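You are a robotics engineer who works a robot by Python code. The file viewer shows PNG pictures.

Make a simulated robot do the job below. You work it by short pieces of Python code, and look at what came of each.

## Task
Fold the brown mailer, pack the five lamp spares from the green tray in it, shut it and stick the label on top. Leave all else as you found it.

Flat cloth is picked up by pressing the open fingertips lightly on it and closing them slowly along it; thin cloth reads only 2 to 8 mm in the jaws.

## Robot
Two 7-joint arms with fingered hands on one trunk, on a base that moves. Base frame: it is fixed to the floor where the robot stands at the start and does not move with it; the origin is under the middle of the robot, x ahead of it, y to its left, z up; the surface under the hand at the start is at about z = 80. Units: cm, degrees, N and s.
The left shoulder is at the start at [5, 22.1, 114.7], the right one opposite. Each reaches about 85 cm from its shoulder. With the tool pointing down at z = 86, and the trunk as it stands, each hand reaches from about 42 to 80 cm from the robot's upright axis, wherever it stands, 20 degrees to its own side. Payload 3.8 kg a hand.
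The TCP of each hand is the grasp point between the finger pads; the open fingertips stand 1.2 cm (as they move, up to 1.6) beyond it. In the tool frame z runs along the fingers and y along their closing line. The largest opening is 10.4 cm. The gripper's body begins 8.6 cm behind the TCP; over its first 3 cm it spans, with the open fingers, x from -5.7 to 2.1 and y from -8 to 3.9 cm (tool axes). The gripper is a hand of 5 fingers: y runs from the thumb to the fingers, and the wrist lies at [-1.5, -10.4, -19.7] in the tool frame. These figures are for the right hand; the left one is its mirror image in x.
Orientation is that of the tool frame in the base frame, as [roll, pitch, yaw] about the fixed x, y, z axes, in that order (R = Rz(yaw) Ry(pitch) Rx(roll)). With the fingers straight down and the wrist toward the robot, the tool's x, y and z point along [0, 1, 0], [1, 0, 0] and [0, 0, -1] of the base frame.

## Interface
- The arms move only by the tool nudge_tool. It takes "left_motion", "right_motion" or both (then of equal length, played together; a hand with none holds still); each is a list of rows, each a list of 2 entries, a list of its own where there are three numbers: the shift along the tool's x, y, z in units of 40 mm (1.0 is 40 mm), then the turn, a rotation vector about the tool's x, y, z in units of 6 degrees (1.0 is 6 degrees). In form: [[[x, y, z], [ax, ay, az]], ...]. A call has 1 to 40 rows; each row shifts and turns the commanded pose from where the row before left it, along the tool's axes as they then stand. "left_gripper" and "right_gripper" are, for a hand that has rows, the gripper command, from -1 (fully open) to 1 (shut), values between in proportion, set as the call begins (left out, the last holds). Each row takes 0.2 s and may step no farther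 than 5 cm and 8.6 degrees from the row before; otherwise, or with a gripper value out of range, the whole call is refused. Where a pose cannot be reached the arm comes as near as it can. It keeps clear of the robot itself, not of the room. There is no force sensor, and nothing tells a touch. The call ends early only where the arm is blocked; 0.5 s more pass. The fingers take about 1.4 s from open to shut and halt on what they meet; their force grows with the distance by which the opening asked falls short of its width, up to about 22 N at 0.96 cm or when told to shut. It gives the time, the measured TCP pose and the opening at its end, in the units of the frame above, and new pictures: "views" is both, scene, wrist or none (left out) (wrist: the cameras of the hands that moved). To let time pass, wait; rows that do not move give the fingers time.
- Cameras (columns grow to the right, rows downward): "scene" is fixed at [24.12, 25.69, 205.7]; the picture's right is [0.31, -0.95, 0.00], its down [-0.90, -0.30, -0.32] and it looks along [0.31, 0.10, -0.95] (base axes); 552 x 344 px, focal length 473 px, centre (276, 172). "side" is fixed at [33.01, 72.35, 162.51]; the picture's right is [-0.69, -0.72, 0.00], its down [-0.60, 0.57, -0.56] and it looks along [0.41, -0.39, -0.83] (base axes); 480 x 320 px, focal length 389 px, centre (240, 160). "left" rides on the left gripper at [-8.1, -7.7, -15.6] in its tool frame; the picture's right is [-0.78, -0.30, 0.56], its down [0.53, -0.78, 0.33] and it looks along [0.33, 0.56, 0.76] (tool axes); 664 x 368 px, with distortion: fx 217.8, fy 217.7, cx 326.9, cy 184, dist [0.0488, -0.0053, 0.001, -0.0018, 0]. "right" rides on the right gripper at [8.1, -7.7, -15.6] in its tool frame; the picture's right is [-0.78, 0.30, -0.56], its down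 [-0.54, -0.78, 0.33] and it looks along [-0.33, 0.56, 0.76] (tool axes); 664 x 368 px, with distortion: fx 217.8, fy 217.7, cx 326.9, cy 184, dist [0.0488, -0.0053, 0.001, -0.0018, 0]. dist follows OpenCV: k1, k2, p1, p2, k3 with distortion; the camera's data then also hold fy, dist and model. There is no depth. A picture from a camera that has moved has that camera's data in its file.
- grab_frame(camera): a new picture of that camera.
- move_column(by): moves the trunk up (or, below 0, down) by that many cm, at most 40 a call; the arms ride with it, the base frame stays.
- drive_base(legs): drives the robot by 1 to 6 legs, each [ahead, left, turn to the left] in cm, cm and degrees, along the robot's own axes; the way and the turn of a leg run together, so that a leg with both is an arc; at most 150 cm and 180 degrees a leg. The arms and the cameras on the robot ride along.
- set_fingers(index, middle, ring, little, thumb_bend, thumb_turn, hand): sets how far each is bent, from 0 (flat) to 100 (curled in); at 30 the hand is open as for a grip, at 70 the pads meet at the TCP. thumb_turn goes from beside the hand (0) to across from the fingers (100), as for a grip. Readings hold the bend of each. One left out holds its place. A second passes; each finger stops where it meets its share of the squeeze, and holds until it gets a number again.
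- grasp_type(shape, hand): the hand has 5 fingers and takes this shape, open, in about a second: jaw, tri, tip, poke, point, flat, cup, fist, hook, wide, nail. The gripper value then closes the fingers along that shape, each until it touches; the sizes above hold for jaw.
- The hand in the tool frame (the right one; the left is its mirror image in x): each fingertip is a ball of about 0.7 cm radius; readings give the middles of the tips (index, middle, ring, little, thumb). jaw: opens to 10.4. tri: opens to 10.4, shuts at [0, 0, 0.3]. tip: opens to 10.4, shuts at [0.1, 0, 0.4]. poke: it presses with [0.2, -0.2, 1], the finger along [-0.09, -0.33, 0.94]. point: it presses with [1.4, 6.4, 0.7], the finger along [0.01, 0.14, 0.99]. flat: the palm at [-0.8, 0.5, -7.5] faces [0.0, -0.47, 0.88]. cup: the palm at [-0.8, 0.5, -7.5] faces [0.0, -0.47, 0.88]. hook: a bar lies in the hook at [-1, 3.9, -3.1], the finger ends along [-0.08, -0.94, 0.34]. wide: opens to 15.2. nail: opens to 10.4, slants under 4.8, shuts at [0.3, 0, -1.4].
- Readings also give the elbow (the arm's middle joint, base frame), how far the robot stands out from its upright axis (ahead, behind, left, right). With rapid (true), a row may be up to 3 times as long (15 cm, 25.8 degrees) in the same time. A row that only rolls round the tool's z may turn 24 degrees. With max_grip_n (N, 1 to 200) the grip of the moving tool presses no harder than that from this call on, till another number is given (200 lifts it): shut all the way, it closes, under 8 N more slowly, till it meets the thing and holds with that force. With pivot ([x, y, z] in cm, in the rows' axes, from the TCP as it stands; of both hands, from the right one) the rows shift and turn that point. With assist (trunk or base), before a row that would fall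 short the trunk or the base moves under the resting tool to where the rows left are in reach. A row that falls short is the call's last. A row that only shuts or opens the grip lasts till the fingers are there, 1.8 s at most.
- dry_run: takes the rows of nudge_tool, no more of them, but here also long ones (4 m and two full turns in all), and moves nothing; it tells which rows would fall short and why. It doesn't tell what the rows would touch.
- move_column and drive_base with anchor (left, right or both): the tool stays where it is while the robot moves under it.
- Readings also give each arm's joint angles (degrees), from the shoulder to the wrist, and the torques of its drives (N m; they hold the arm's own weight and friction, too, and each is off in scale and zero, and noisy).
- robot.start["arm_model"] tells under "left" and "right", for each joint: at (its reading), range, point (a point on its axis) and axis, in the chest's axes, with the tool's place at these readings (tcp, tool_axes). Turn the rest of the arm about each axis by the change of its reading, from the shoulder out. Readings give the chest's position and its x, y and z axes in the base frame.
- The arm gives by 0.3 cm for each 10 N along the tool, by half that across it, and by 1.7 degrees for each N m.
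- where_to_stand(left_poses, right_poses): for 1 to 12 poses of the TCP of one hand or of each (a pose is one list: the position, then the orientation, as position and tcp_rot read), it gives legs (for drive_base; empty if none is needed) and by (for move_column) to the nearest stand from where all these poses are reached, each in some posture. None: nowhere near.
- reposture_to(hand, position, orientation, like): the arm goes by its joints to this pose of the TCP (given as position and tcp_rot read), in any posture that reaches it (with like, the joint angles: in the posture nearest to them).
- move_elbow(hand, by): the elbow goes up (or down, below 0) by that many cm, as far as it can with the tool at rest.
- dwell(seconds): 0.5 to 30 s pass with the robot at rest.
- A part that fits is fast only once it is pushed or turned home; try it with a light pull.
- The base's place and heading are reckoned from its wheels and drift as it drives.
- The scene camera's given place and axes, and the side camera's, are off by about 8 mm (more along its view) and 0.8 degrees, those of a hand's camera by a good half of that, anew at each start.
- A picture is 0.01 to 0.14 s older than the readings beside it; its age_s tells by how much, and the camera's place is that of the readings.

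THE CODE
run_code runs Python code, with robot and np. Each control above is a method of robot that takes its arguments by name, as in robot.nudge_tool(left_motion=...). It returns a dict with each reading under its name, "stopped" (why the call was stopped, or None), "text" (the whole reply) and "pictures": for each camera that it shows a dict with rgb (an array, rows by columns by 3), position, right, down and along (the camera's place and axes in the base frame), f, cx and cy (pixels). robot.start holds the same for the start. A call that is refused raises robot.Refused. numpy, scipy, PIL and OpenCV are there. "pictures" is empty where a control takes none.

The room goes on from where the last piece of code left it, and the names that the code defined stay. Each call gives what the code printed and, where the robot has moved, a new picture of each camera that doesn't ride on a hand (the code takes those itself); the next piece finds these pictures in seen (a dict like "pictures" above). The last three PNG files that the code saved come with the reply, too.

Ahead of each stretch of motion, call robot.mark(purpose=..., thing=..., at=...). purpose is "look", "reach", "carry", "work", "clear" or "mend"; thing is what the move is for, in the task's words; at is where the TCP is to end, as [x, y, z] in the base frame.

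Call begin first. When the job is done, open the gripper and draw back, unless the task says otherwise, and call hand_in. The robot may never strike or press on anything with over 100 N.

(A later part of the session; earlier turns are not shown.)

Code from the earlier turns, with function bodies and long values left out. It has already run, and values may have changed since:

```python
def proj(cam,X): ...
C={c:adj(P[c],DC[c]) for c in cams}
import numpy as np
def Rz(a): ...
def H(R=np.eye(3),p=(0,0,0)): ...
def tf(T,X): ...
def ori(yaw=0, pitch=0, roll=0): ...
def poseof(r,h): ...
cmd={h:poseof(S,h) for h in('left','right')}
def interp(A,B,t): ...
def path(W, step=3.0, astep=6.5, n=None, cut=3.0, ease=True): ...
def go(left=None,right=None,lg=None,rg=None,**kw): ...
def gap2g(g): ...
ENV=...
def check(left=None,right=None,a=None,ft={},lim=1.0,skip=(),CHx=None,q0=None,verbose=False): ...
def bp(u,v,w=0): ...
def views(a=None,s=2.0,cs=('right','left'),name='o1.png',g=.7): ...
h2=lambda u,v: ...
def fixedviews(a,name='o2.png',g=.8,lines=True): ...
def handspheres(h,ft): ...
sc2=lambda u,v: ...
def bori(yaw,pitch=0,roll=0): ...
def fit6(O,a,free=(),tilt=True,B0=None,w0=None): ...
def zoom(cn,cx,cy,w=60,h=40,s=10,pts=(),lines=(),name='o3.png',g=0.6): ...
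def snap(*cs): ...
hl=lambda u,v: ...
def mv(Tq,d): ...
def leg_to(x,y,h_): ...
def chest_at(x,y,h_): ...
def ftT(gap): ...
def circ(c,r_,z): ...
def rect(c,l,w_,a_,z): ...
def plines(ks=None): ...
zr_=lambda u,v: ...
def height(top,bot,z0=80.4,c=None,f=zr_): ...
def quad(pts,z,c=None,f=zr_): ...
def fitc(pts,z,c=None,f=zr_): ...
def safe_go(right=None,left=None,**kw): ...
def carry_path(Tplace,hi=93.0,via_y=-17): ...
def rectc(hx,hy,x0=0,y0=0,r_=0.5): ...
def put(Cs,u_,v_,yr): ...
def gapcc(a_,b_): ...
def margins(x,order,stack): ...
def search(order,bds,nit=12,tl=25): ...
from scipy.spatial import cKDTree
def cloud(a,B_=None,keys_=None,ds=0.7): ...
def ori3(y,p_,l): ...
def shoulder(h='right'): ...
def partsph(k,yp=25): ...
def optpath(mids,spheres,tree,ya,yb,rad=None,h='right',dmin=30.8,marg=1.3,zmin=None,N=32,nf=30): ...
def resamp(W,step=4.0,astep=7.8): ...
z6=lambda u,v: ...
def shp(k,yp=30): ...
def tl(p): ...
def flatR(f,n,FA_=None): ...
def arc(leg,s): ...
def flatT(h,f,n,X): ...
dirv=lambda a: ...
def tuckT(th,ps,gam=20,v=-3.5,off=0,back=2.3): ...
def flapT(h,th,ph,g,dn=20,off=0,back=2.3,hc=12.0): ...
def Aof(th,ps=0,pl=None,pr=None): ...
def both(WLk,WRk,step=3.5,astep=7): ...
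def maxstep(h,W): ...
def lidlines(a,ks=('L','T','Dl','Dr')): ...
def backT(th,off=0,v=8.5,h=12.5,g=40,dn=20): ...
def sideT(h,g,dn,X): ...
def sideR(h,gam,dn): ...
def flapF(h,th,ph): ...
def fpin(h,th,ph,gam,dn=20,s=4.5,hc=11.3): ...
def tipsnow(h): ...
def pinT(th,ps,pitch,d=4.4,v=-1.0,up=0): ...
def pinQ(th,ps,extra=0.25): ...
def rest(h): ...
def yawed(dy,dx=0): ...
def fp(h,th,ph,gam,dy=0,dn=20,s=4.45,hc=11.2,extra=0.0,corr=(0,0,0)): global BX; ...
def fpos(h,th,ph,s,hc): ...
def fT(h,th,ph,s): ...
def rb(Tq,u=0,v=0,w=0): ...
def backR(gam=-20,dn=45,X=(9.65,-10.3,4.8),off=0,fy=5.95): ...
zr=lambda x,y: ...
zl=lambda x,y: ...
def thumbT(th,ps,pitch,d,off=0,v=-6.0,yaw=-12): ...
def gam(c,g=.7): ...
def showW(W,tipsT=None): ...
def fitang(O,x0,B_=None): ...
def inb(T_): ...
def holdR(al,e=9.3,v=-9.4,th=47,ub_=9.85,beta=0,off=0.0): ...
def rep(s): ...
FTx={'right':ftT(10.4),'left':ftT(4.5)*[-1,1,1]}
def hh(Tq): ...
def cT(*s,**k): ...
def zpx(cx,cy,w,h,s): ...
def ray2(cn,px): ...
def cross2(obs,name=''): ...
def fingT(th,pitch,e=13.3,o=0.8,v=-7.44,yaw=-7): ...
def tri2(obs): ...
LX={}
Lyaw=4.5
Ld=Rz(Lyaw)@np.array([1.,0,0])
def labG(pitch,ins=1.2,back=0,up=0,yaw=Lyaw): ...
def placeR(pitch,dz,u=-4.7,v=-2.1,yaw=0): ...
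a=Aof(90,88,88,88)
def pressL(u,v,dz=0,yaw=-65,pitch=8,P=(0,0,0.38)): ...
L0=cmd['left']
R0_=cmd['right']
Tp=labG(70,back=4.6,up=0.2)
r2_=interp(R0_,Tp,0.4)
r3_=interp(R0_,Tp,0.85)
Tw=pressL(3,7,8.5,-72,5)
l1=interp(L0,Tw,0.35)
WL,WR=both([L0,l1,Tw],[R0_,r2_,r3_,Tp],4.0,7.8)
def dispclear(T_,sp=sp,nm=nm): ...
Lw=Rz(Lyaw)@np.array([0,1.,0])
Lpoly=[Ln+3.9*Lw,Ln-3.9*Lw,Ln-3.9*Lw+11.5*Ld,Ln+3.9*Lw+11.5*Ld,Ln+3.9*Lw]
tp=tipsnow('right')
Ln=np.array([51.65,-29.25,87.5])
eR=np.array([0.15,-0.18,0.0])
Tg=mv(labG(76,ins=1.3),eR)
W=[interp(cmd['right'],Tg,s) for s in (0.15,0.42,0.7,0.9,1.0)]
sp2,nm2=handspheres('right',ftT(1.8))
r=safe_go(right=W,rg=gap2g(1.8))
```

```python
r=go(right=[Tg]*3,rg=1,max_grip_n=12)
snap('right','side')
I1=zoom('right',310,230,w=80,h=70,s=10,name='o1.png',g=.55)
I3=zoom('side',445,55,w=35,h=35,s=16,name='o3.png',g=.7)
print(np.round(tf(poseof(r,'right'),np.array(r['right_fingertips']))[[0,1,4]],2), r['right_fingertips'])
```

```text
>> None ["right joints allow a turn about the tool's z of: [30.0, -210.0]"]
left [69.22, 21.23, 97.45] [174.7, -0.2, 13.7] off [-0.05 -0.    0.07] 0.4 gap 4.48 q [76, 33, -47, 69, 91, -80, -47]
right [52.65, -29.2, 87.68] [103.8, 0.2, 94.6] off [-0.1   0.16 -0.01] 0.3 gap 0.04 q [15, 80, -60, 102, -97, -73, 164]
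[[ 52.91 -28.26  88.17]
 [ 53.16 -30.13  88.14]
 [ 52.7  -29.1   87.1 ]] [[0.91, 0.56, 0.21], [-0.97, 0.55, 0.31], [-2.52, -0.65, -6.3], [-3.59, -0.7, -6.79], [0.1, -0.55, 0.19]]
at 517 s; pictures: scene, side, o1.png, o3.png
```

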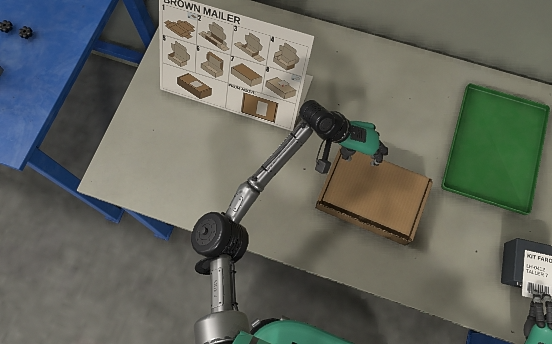

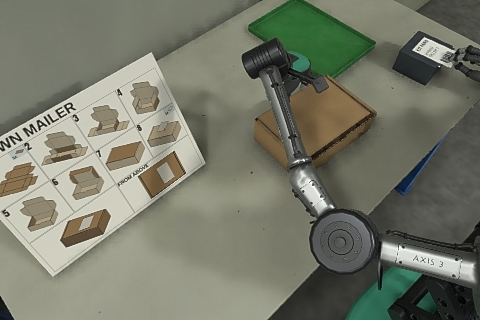

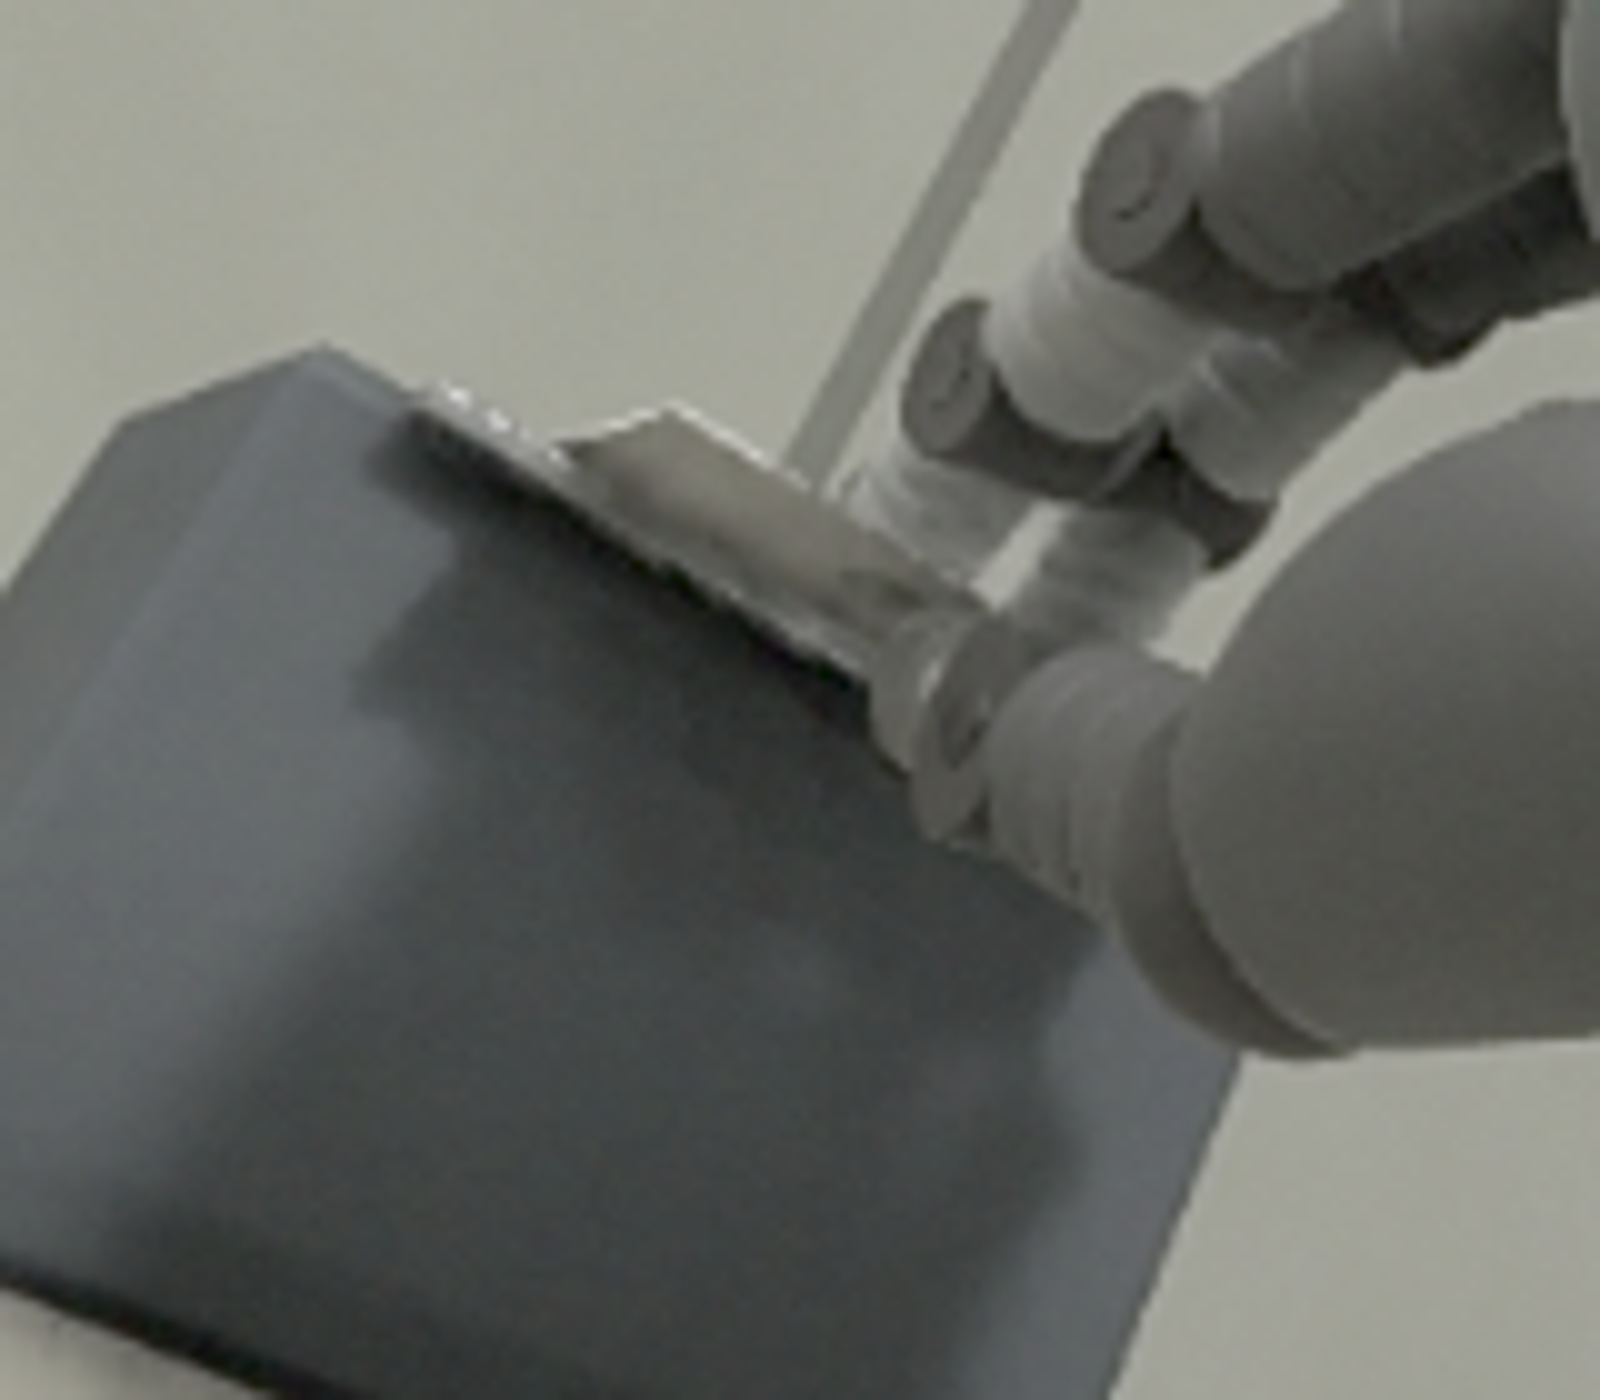

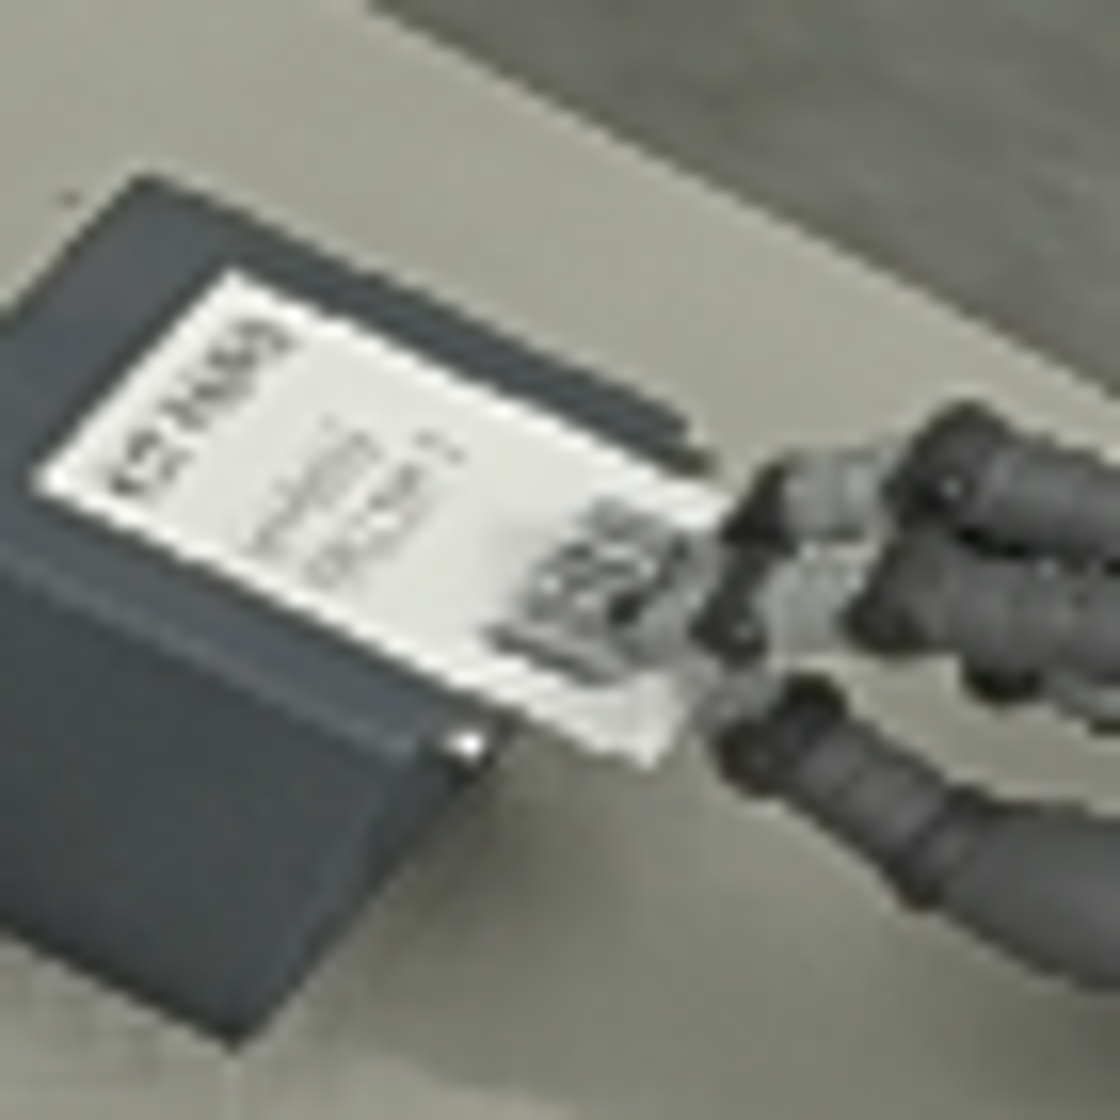

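```python
PPl=np.array([0,0,0.22]); P0=tf(Tg,PPl)
def peelT(dx,dz,pitch):
    R_=ori(Lyaw,pitch); return H(R_,P0+dx*Ld+[0,0,dz]-R_@PPl)
W=[peelT(0.1,0.5,75),peelT(0.3,1.2,73.5),peelT(0.55,2.1,72),peelT(0.85,3.0,70.5)]
robot.mark(purpose='carry',thing='label',at=[round(float(v),1) for v in placeR(60,2.6)[:3,3]])
r=safe_go(right=W)
snap('right','side','scene','left')
I1=zoom('right',310,250,w=80,h=70,s=10,name='o1.png',g=.55)
I3=zoom('side',445,55,w=35,h=35,s=16,name='o3.png',g=.7)
print(np.round(tf(poseof(r,'right'),np.array(r['right_fingertips']))[[0,1,4]],2), r['right_fingertips'])
```

```text
>> None ["right joints allow a turn about the tool's z of: [210.0, -230.0]"]
left [69.21, 21.22, 97.46] [174.7, -0.2, 13.7] off [-0.06 -0.01  0.08] 0.4 gap 4.48 q [76, 33, -47, 69, 91, -80, -47]
right [53.44, -29.15, 90.64] [109.7, 0.3, 94.5] off [-0.17  0.14 -0.07] 0.4 gap 0.04 q [16, 88, -58, 111, -90, -66, 161]
[[ 53.99 -28.3   91.07]
 [ 53.99 -30.08  91.06]
 [ 53.43 -29.05  90.06]] [[0.8, 0.62, 0.43], [-0.97, 0.55, 0.31], [-2.49, -0.38, -6.61], [-3.63, -0.42, -7.03], [0.1, -0.55, 0.19]]
at 518 s; pictures: scene, side, o1.png, o3.png
```

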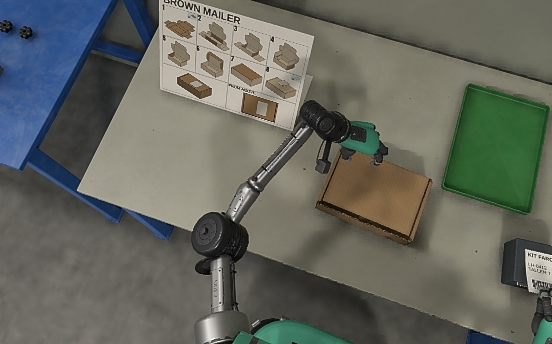

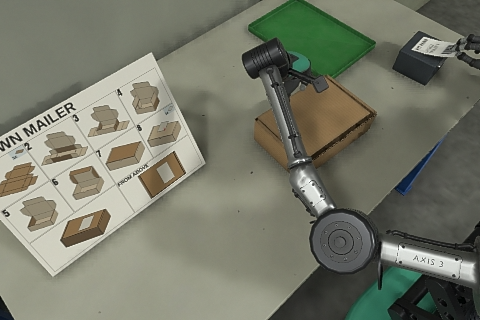

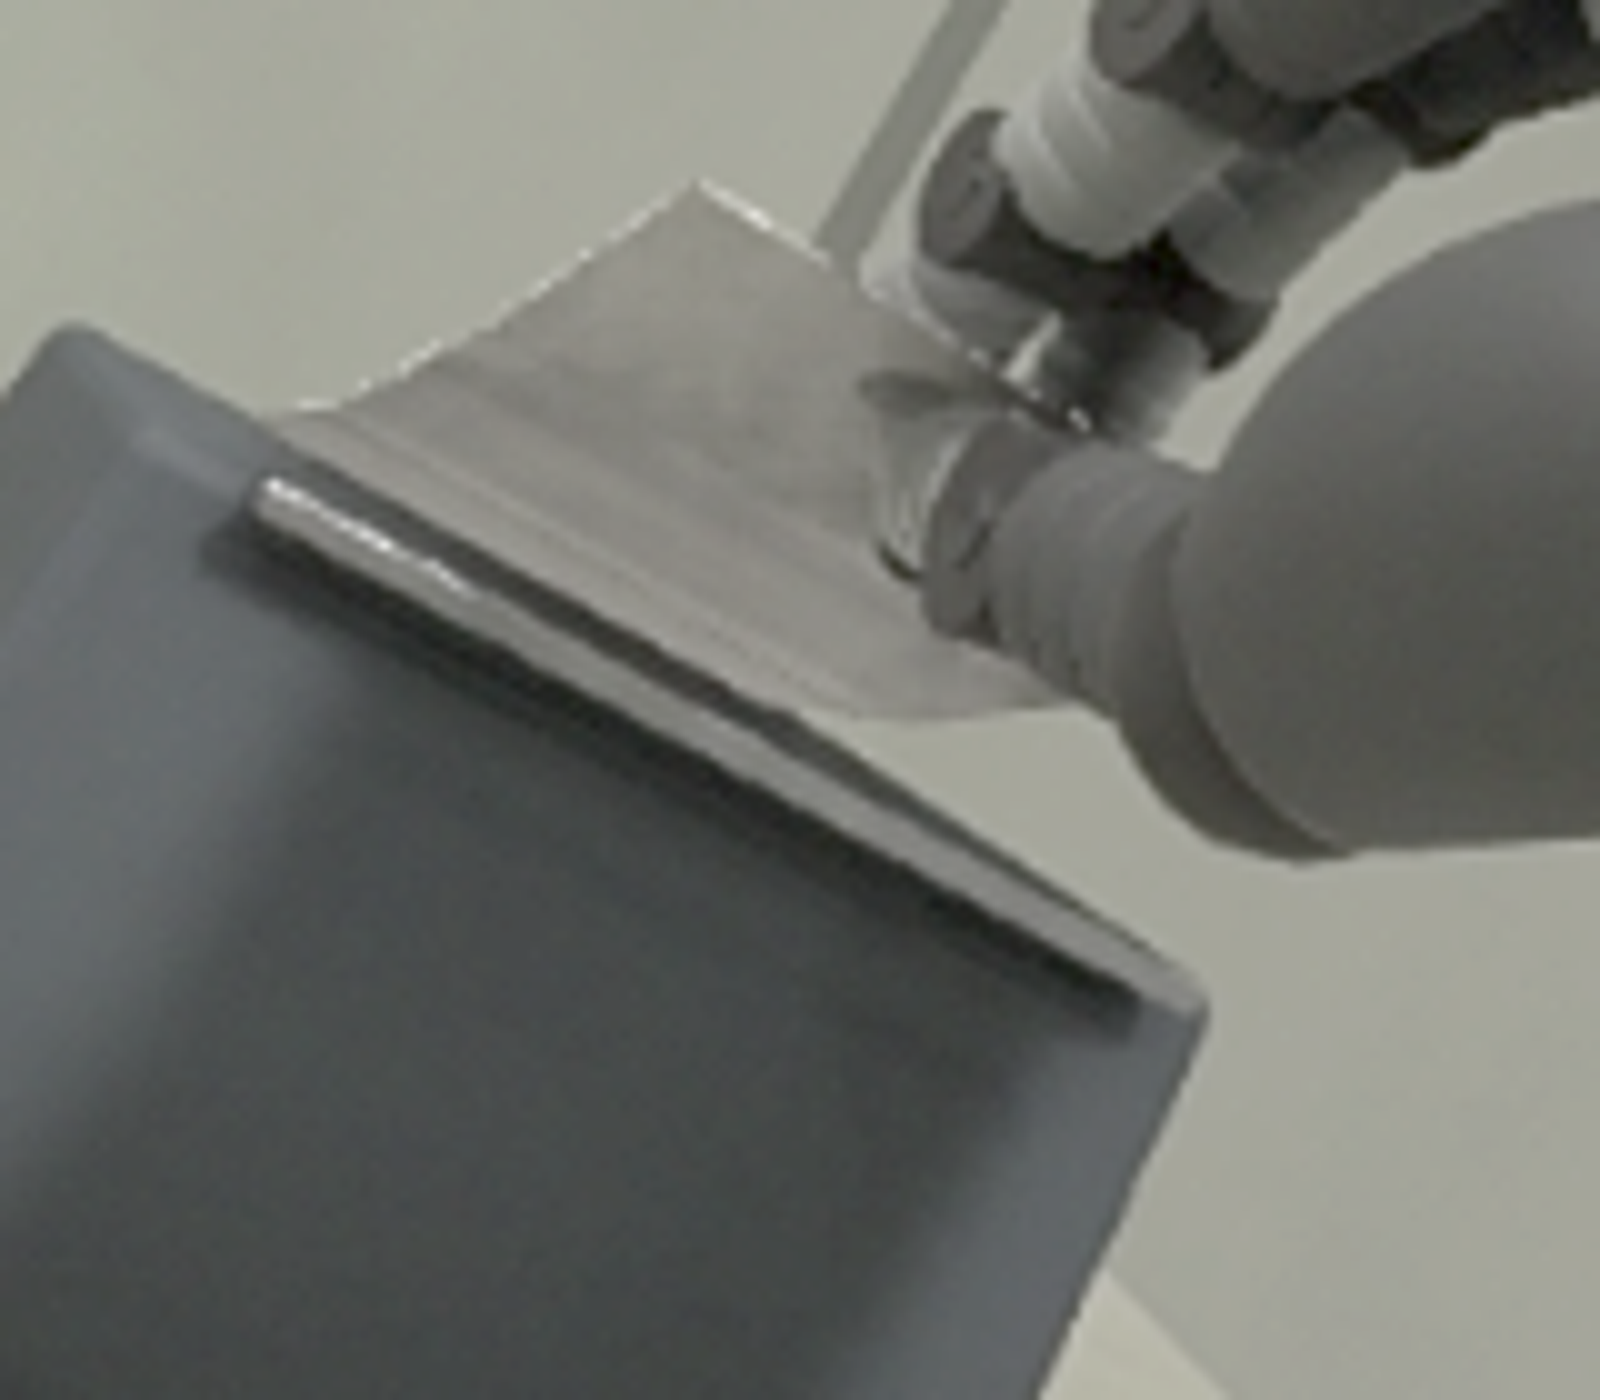

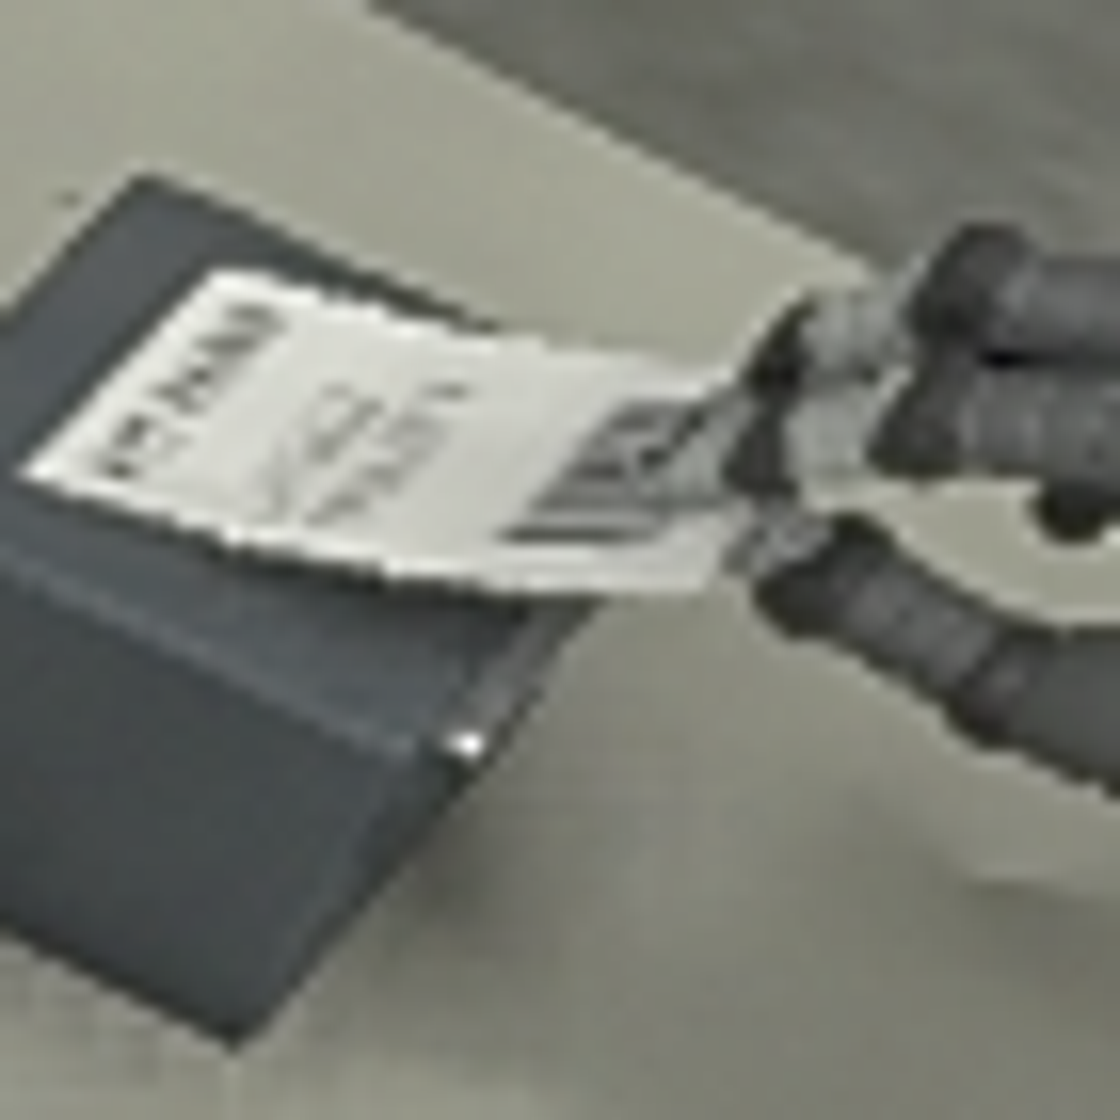

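```python
T0_=cmd['right']
k1=peelT(1.5,9.0,72)
Tm=H(ori(-1,72),np.array([57.5,-8,98.3]))
W=path([T0_,k1,H(ori(3,72),np.array([55.2,-23,98.3])),Tm],step=2.6,astep=6,cut=2.5)
print(len(W),maxstep('right',W)); print(np.round([T_[:3,3] for T_ in W],1).tolist())
r=safe_go(right=W)
snap('right','side','scene','left'); views(None); 
I3=zoom('side',390,65,w=60,h=50,s=12,name='o3.png',g=.7)
I2=zoom('scene',480,240,w=60,h=50,s=12,name='o2.png',g=.7)
print(np.round(tf(poseof(r,'right'),np.array(r['right_fingertips']))[[0,1,4]],2), r['right_fingertips'])
```

```text
13 (np.float64(2.4), np.float64(0.6))
[[53.7, -29.3, 91.8], [53.9, -29.2, 93.8], [54.3, -28.4, 95.9], [54.7, -26.6, 97.4], [55.0, -24.3, 97.9], [55.4, -22.0, 98.1], [55.7, -19.6, 98.3], [56.1, -17.3, 98.3], [56.4, -14.9, 98.3], [56.8, -12.6, 98.3], [57.2, -10.2, 98.3], [57.4, -8.7, 98.3], [57.5, -8.0, 98.3]]
>> None ["right joints allow a turn about the tool's z of: [150.0, -70.0]"]
left [69.11, 21.24, 97.57] [174.7, -0.2, 13.7] off [-0.16  0.01  0.19] 0.4 gap 4.48 q [76, 33, -47, 69, 91, -80, -47]
right [57.43, -7.89, 98.3] [108.0, 0.1, 88.9] off [-0.07  0.11  0.  ] 0.1 gap 0.04 q [27, 58, -56, 129, -68, -62, 105]
[[58.05 -7.1  98.76]
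 [57.88 -8.87 98.73]
 [57.44 -7.79 97.72]] [[0.8, 0.62, 0.43], [-0.97, 0.55, 0.31], [-2.49, -0.38, -6.61], [-3.63, -0.42, -7.03], [0.1, -0.55, 0.19]]
at 521 s; pictures: scene, side, o1.png, o3.png, o2.png
```

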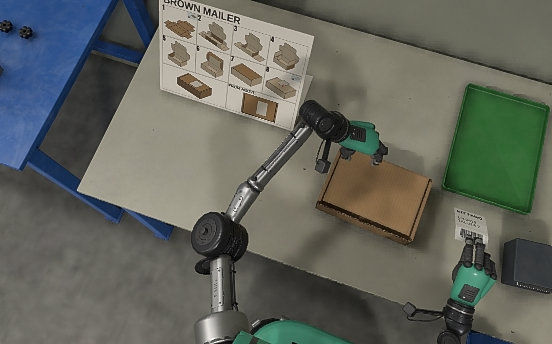

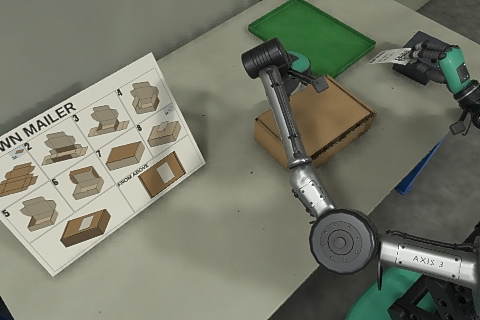

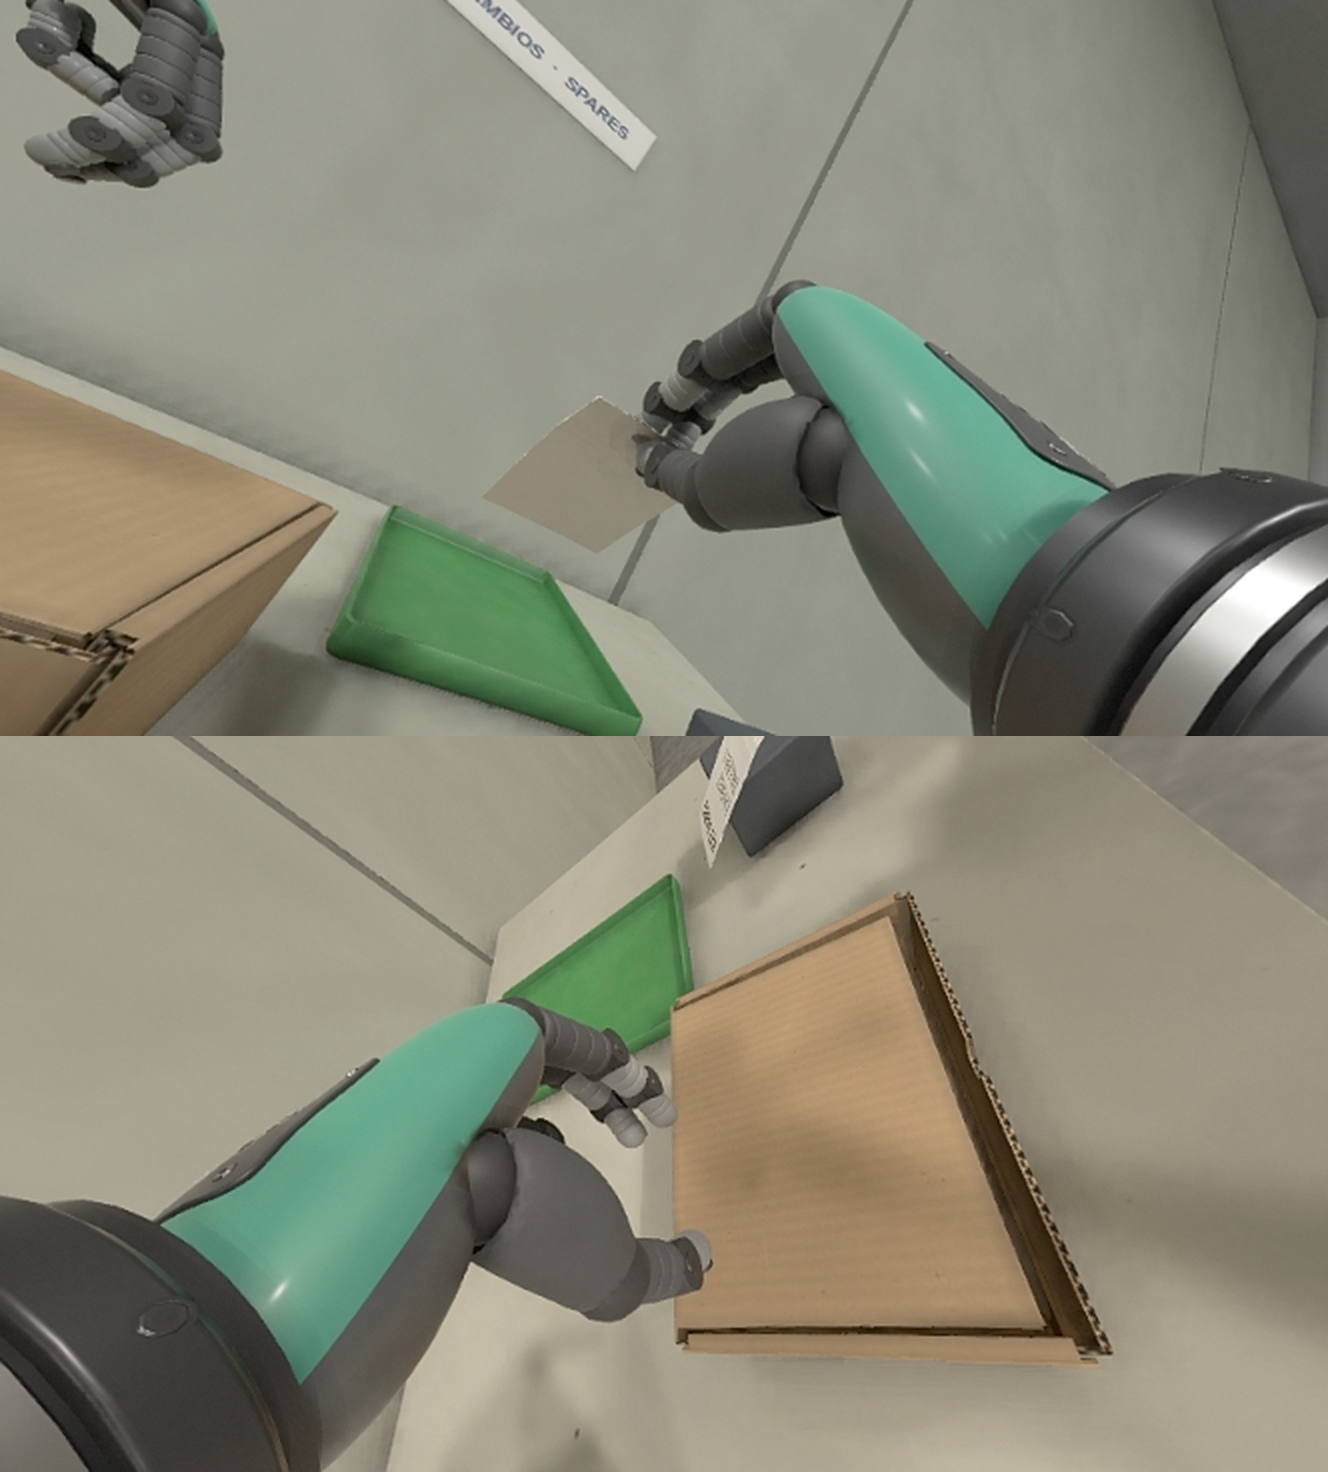

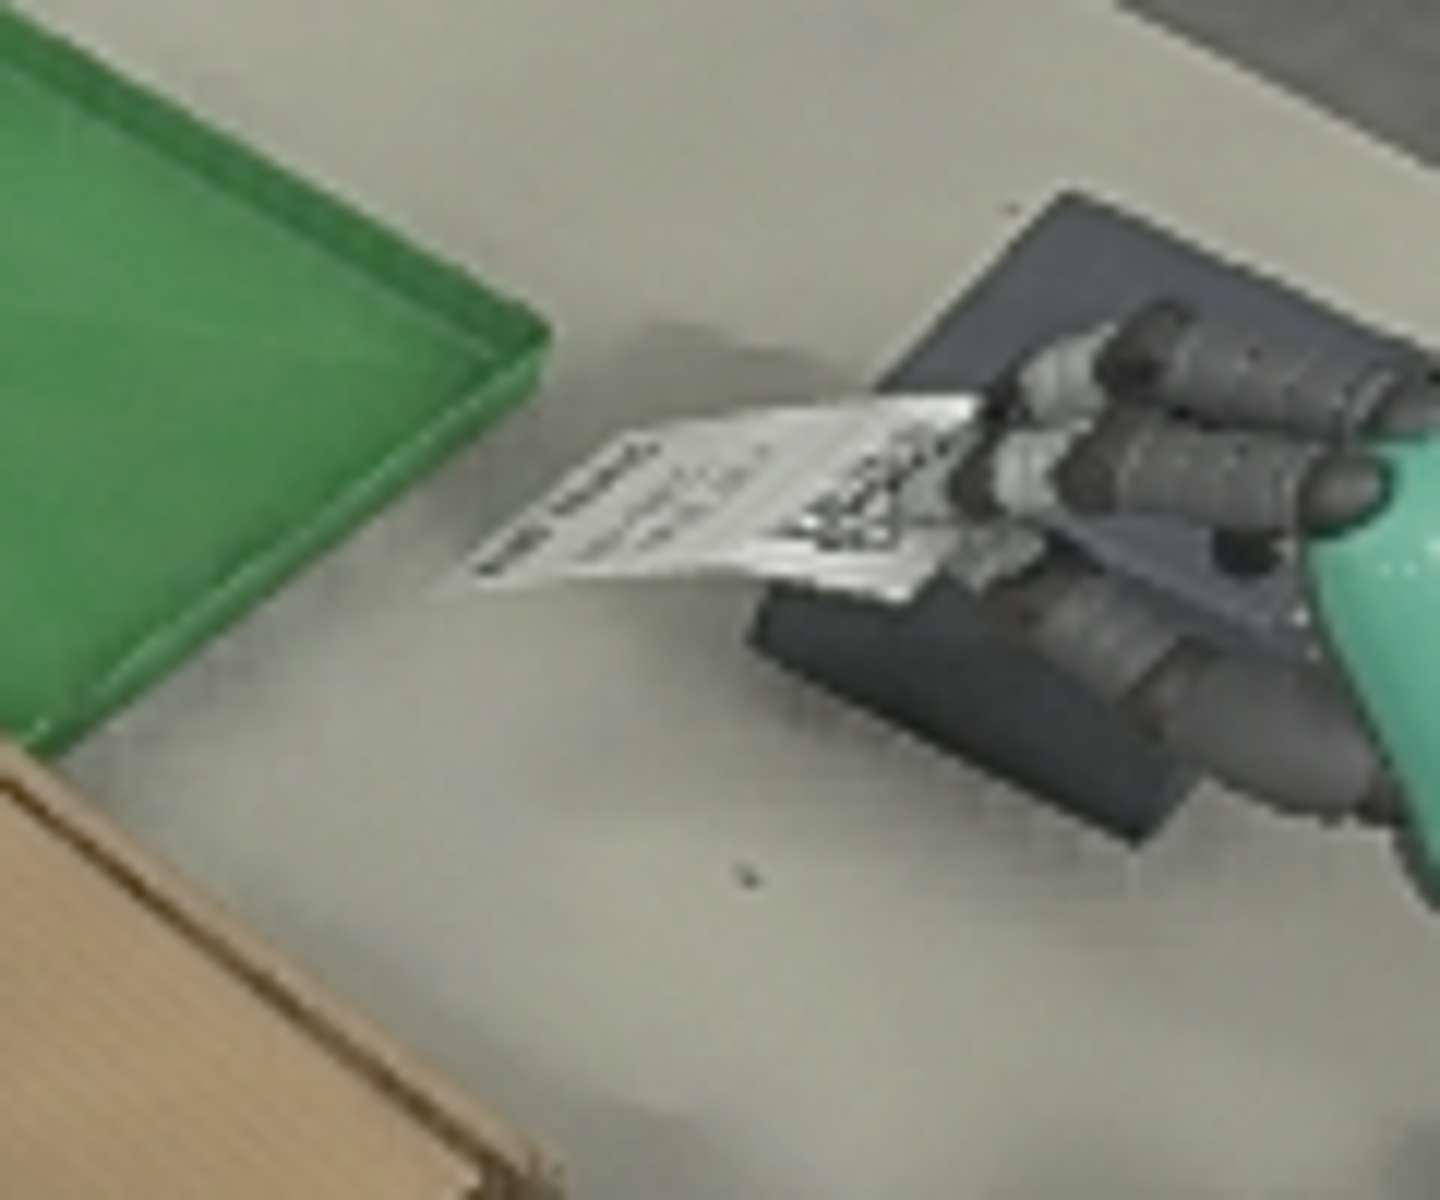

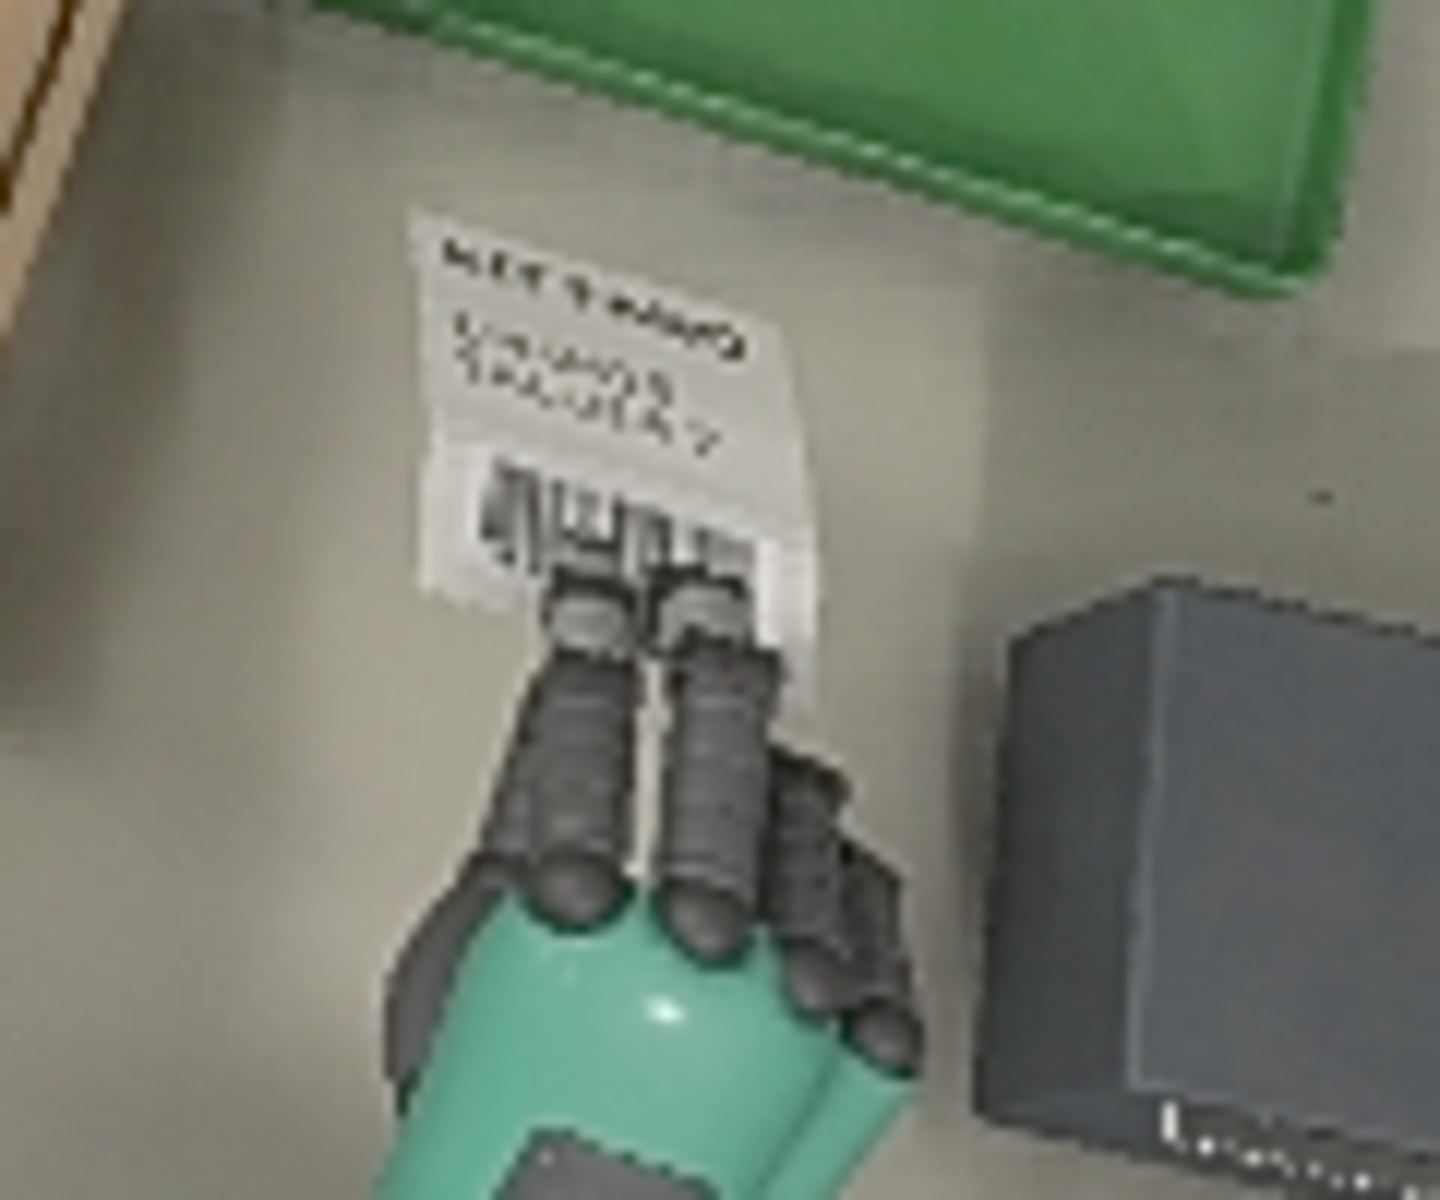

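```python
zs_=zpx(390,65,60,50,12); zc_=zpx(480,240,60,50,12)
LO={'far-left':[('right',h2(483,497)),('left',hl(710,867)),('side',zs_(425,598)),('scene',zc_(408,203))],
    'far-right':[('right',h2(597,553)),('side',zs_(622,432)),('scene',zc_(783,326))],
    'near-left':[('right',h2(599,396)),('side',zs_(900,602)),('scene',zc_(420,590))]}
TR=poseof(r,'right'); LT={}
for k,o in LO.items():
    X,res=tri2(o); LT[k]=tf(np.linalg.inv(TR),X); print(k,np.round(X,2),'rel',np.round(X-tf(TR,PPl),2),'tool',np.round(LT[k],2),res.tolist())
O=[('left',hl(889,917),'L',32.55,-11.45),('left',hl(1046,1329),'L',32.55,11.45),('left',hl(689,1330),'L',16.1,11.45),('left',hl(677,1012),'L',16.1,-11.45),('left',hl(1110,1354),'F',-15.85,12.55),('left',hl(909,894),'F',-15.85,-12.55),
   ('right',h2(330,508),'B',16,-12.5),('right',h2(84,640),'L',32.55,-11.45),
   ('scene',sc2(345,449),'L',32.55,11.45),('scene',sc2(620,560),'L',32.55,-11.45),('scene',sc2(686,386),'L',16.1,-11.45),('scene',sc2(613,591),'F',-8.45,-12.55),('scene',sc2(322,474),'F',-8.45,12.55)]
B3,A3=fit6(O,Aof(91,88,88,88),free=('L','F'),tilt=False); print(A3['L']+A3['B']-90)
```

```text
far-left [66.19 -4.24 92.62] rel [ 8.55  3.65 -5.61] tool [ 3.83 -2.71 10.01] [-0.28, -0.2, -0.23, 0.19, 0.2, 0.08, 0.28, 0.29]
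far-right [ 66.44 -11.97  92.46] rel [ 8.8  -4.07 -5.77] tool [-3.89 -2.76 10.45] [-0.29, -0.1, 0.17, 0.15, 0.25, -0.04]
near-left [56.8  -4.23 98.69] rel [-0.84  3.66  0.45] tool [ 3.64  0.16 -0.78] [-0.28, -0.04, 0.18, 0.05, 0.18, -0.06]
fit [65.58 14.72 -4.73 -0.   -0.    0.   94.42 85.74] ('L', 'F')
 res [[0.0, -0.0], [-0.1, -0.7], [-0.8, -0.6], [-0.4, 0.2], [0.0, -0.1], [-0.1, -0.2], [-0.1, -0.2], [-0.9, -0.5], [0.1, 0.2], [-0.1, 0.2], [-0.2, -0.2], [-0.4, 0.2], [0.2, 0.2]]
91.28955518589254
at 521 s; pictures: none, as the robot has not moved
```

```python
BX=H(Rz(-4.6),(65.65,14.65,80.2)); Bi=np.linalg.inv(BX); BX0=BX.copy(); ub=BX[:3,0]; vb=BX[:3,1]
lidw=lambda u:7.5+0.0227*u
eR=np.array([0.1,-0.1,0.0])
def placeR(pitch,h,u,v=-2.05,yaw=-0.6):
    R_=bori(yaw,pitch); return H(R_,bp(u,v,7.55+h)-R_@PPl+eR)
aC=Aof(91.3,88,88,88); body=cloud(aC,keys_=('L','F','Or','Ol'),ds=0.25); TB=cKDTree(body)
spc,nmc=handspheres('right',ftT(0.05)); spo,nmo=handspheres('right',ftT(1.6))
for p_,h_ in ((72,3.5),(66,3.0),(60,2.6),(55,2.3),(50,2.0)):
    o=[]
    for s_,n_ in ((spc,nmc),(spo,nmo)):
        X=tf(placeR(p_,h_,-4),s_[:,:3]); d=TB.query(X)[0]-s_[:,3]-0.15; o.append((round(float(d.min()),2),str(n_[d.argmin()])))
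    print(p_,h_,o)
Ta=placeR(72,6.8,-2.7)
km=interp(cmd['right'],Ta,0.7); km[2,3]=97.0
W=path([cmd['right'],km,Ta],step=2.6,astep=6,cut=2.5)
check([cmd['left']]*len(W),W,aC,ft={'right':ftT(0.05),'left':FTx['left']},lim=3)
r=safe_go(right=W)
snap('right','side','scene','left')
tgt=[bp(u_,v_,lidw(u_)) for u_,v_ in ((6,1.75),(6,-6.05),(-5.5,-6.05),(-5.5,1.75),(6,1.75))]
views(None); I2=zoom('scene',385,200,w=60,h=50,s=12,name='o2.png',g=.7,lines=[tgt]); I3=zoom('left',430,150,w=110,h=100,s=6,name='o3.png',g=.7,lines=[tgt])
```

```text
72 3.5 [(0.96, 'thumb'), (0.54, 'thumb')]
66 3.0 [(1.02, 'thumb'), (0.54, 'thumb')]
60 2.6 [(1.0, 'thumb'), (0.42, 'thumb')]
55 2.3 [(0.91, 'thumb'), (0.37, 'thumb')]
50 2.0 [(0.75, 'thumb_tip'), (0.17, 'thumb_tip')]
rows 11 ik err {'left': np.float64(0.0), 'right': np.float64(0.0)} end q {'left': [77, 33, -48, 68, 92, -80, -47], 'right': [36, 11, -67, 96, -78, -68, 90]}
  
>> None ["right joints allow a turn about the tool's z of: [60.0, -310.0]"]
left [69.13, 21.25, 97.53] [174.7, -0.2, 13.7] off [-0.14  0.02  0.15] 0.4 gap 4.48 q [76, 33, -47, 69, 91, -80, -47]
right [62.64, 12.98, 94.54] [107.8, 0.2, 84.5] off [-0.05  0.24 -0.08] 0.4 gap 0.04 q [37, 12, -68, 96, -77, -70, 90]
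at 523 s; pictures: scene, side, o1.png, o2.png, o3.png
```

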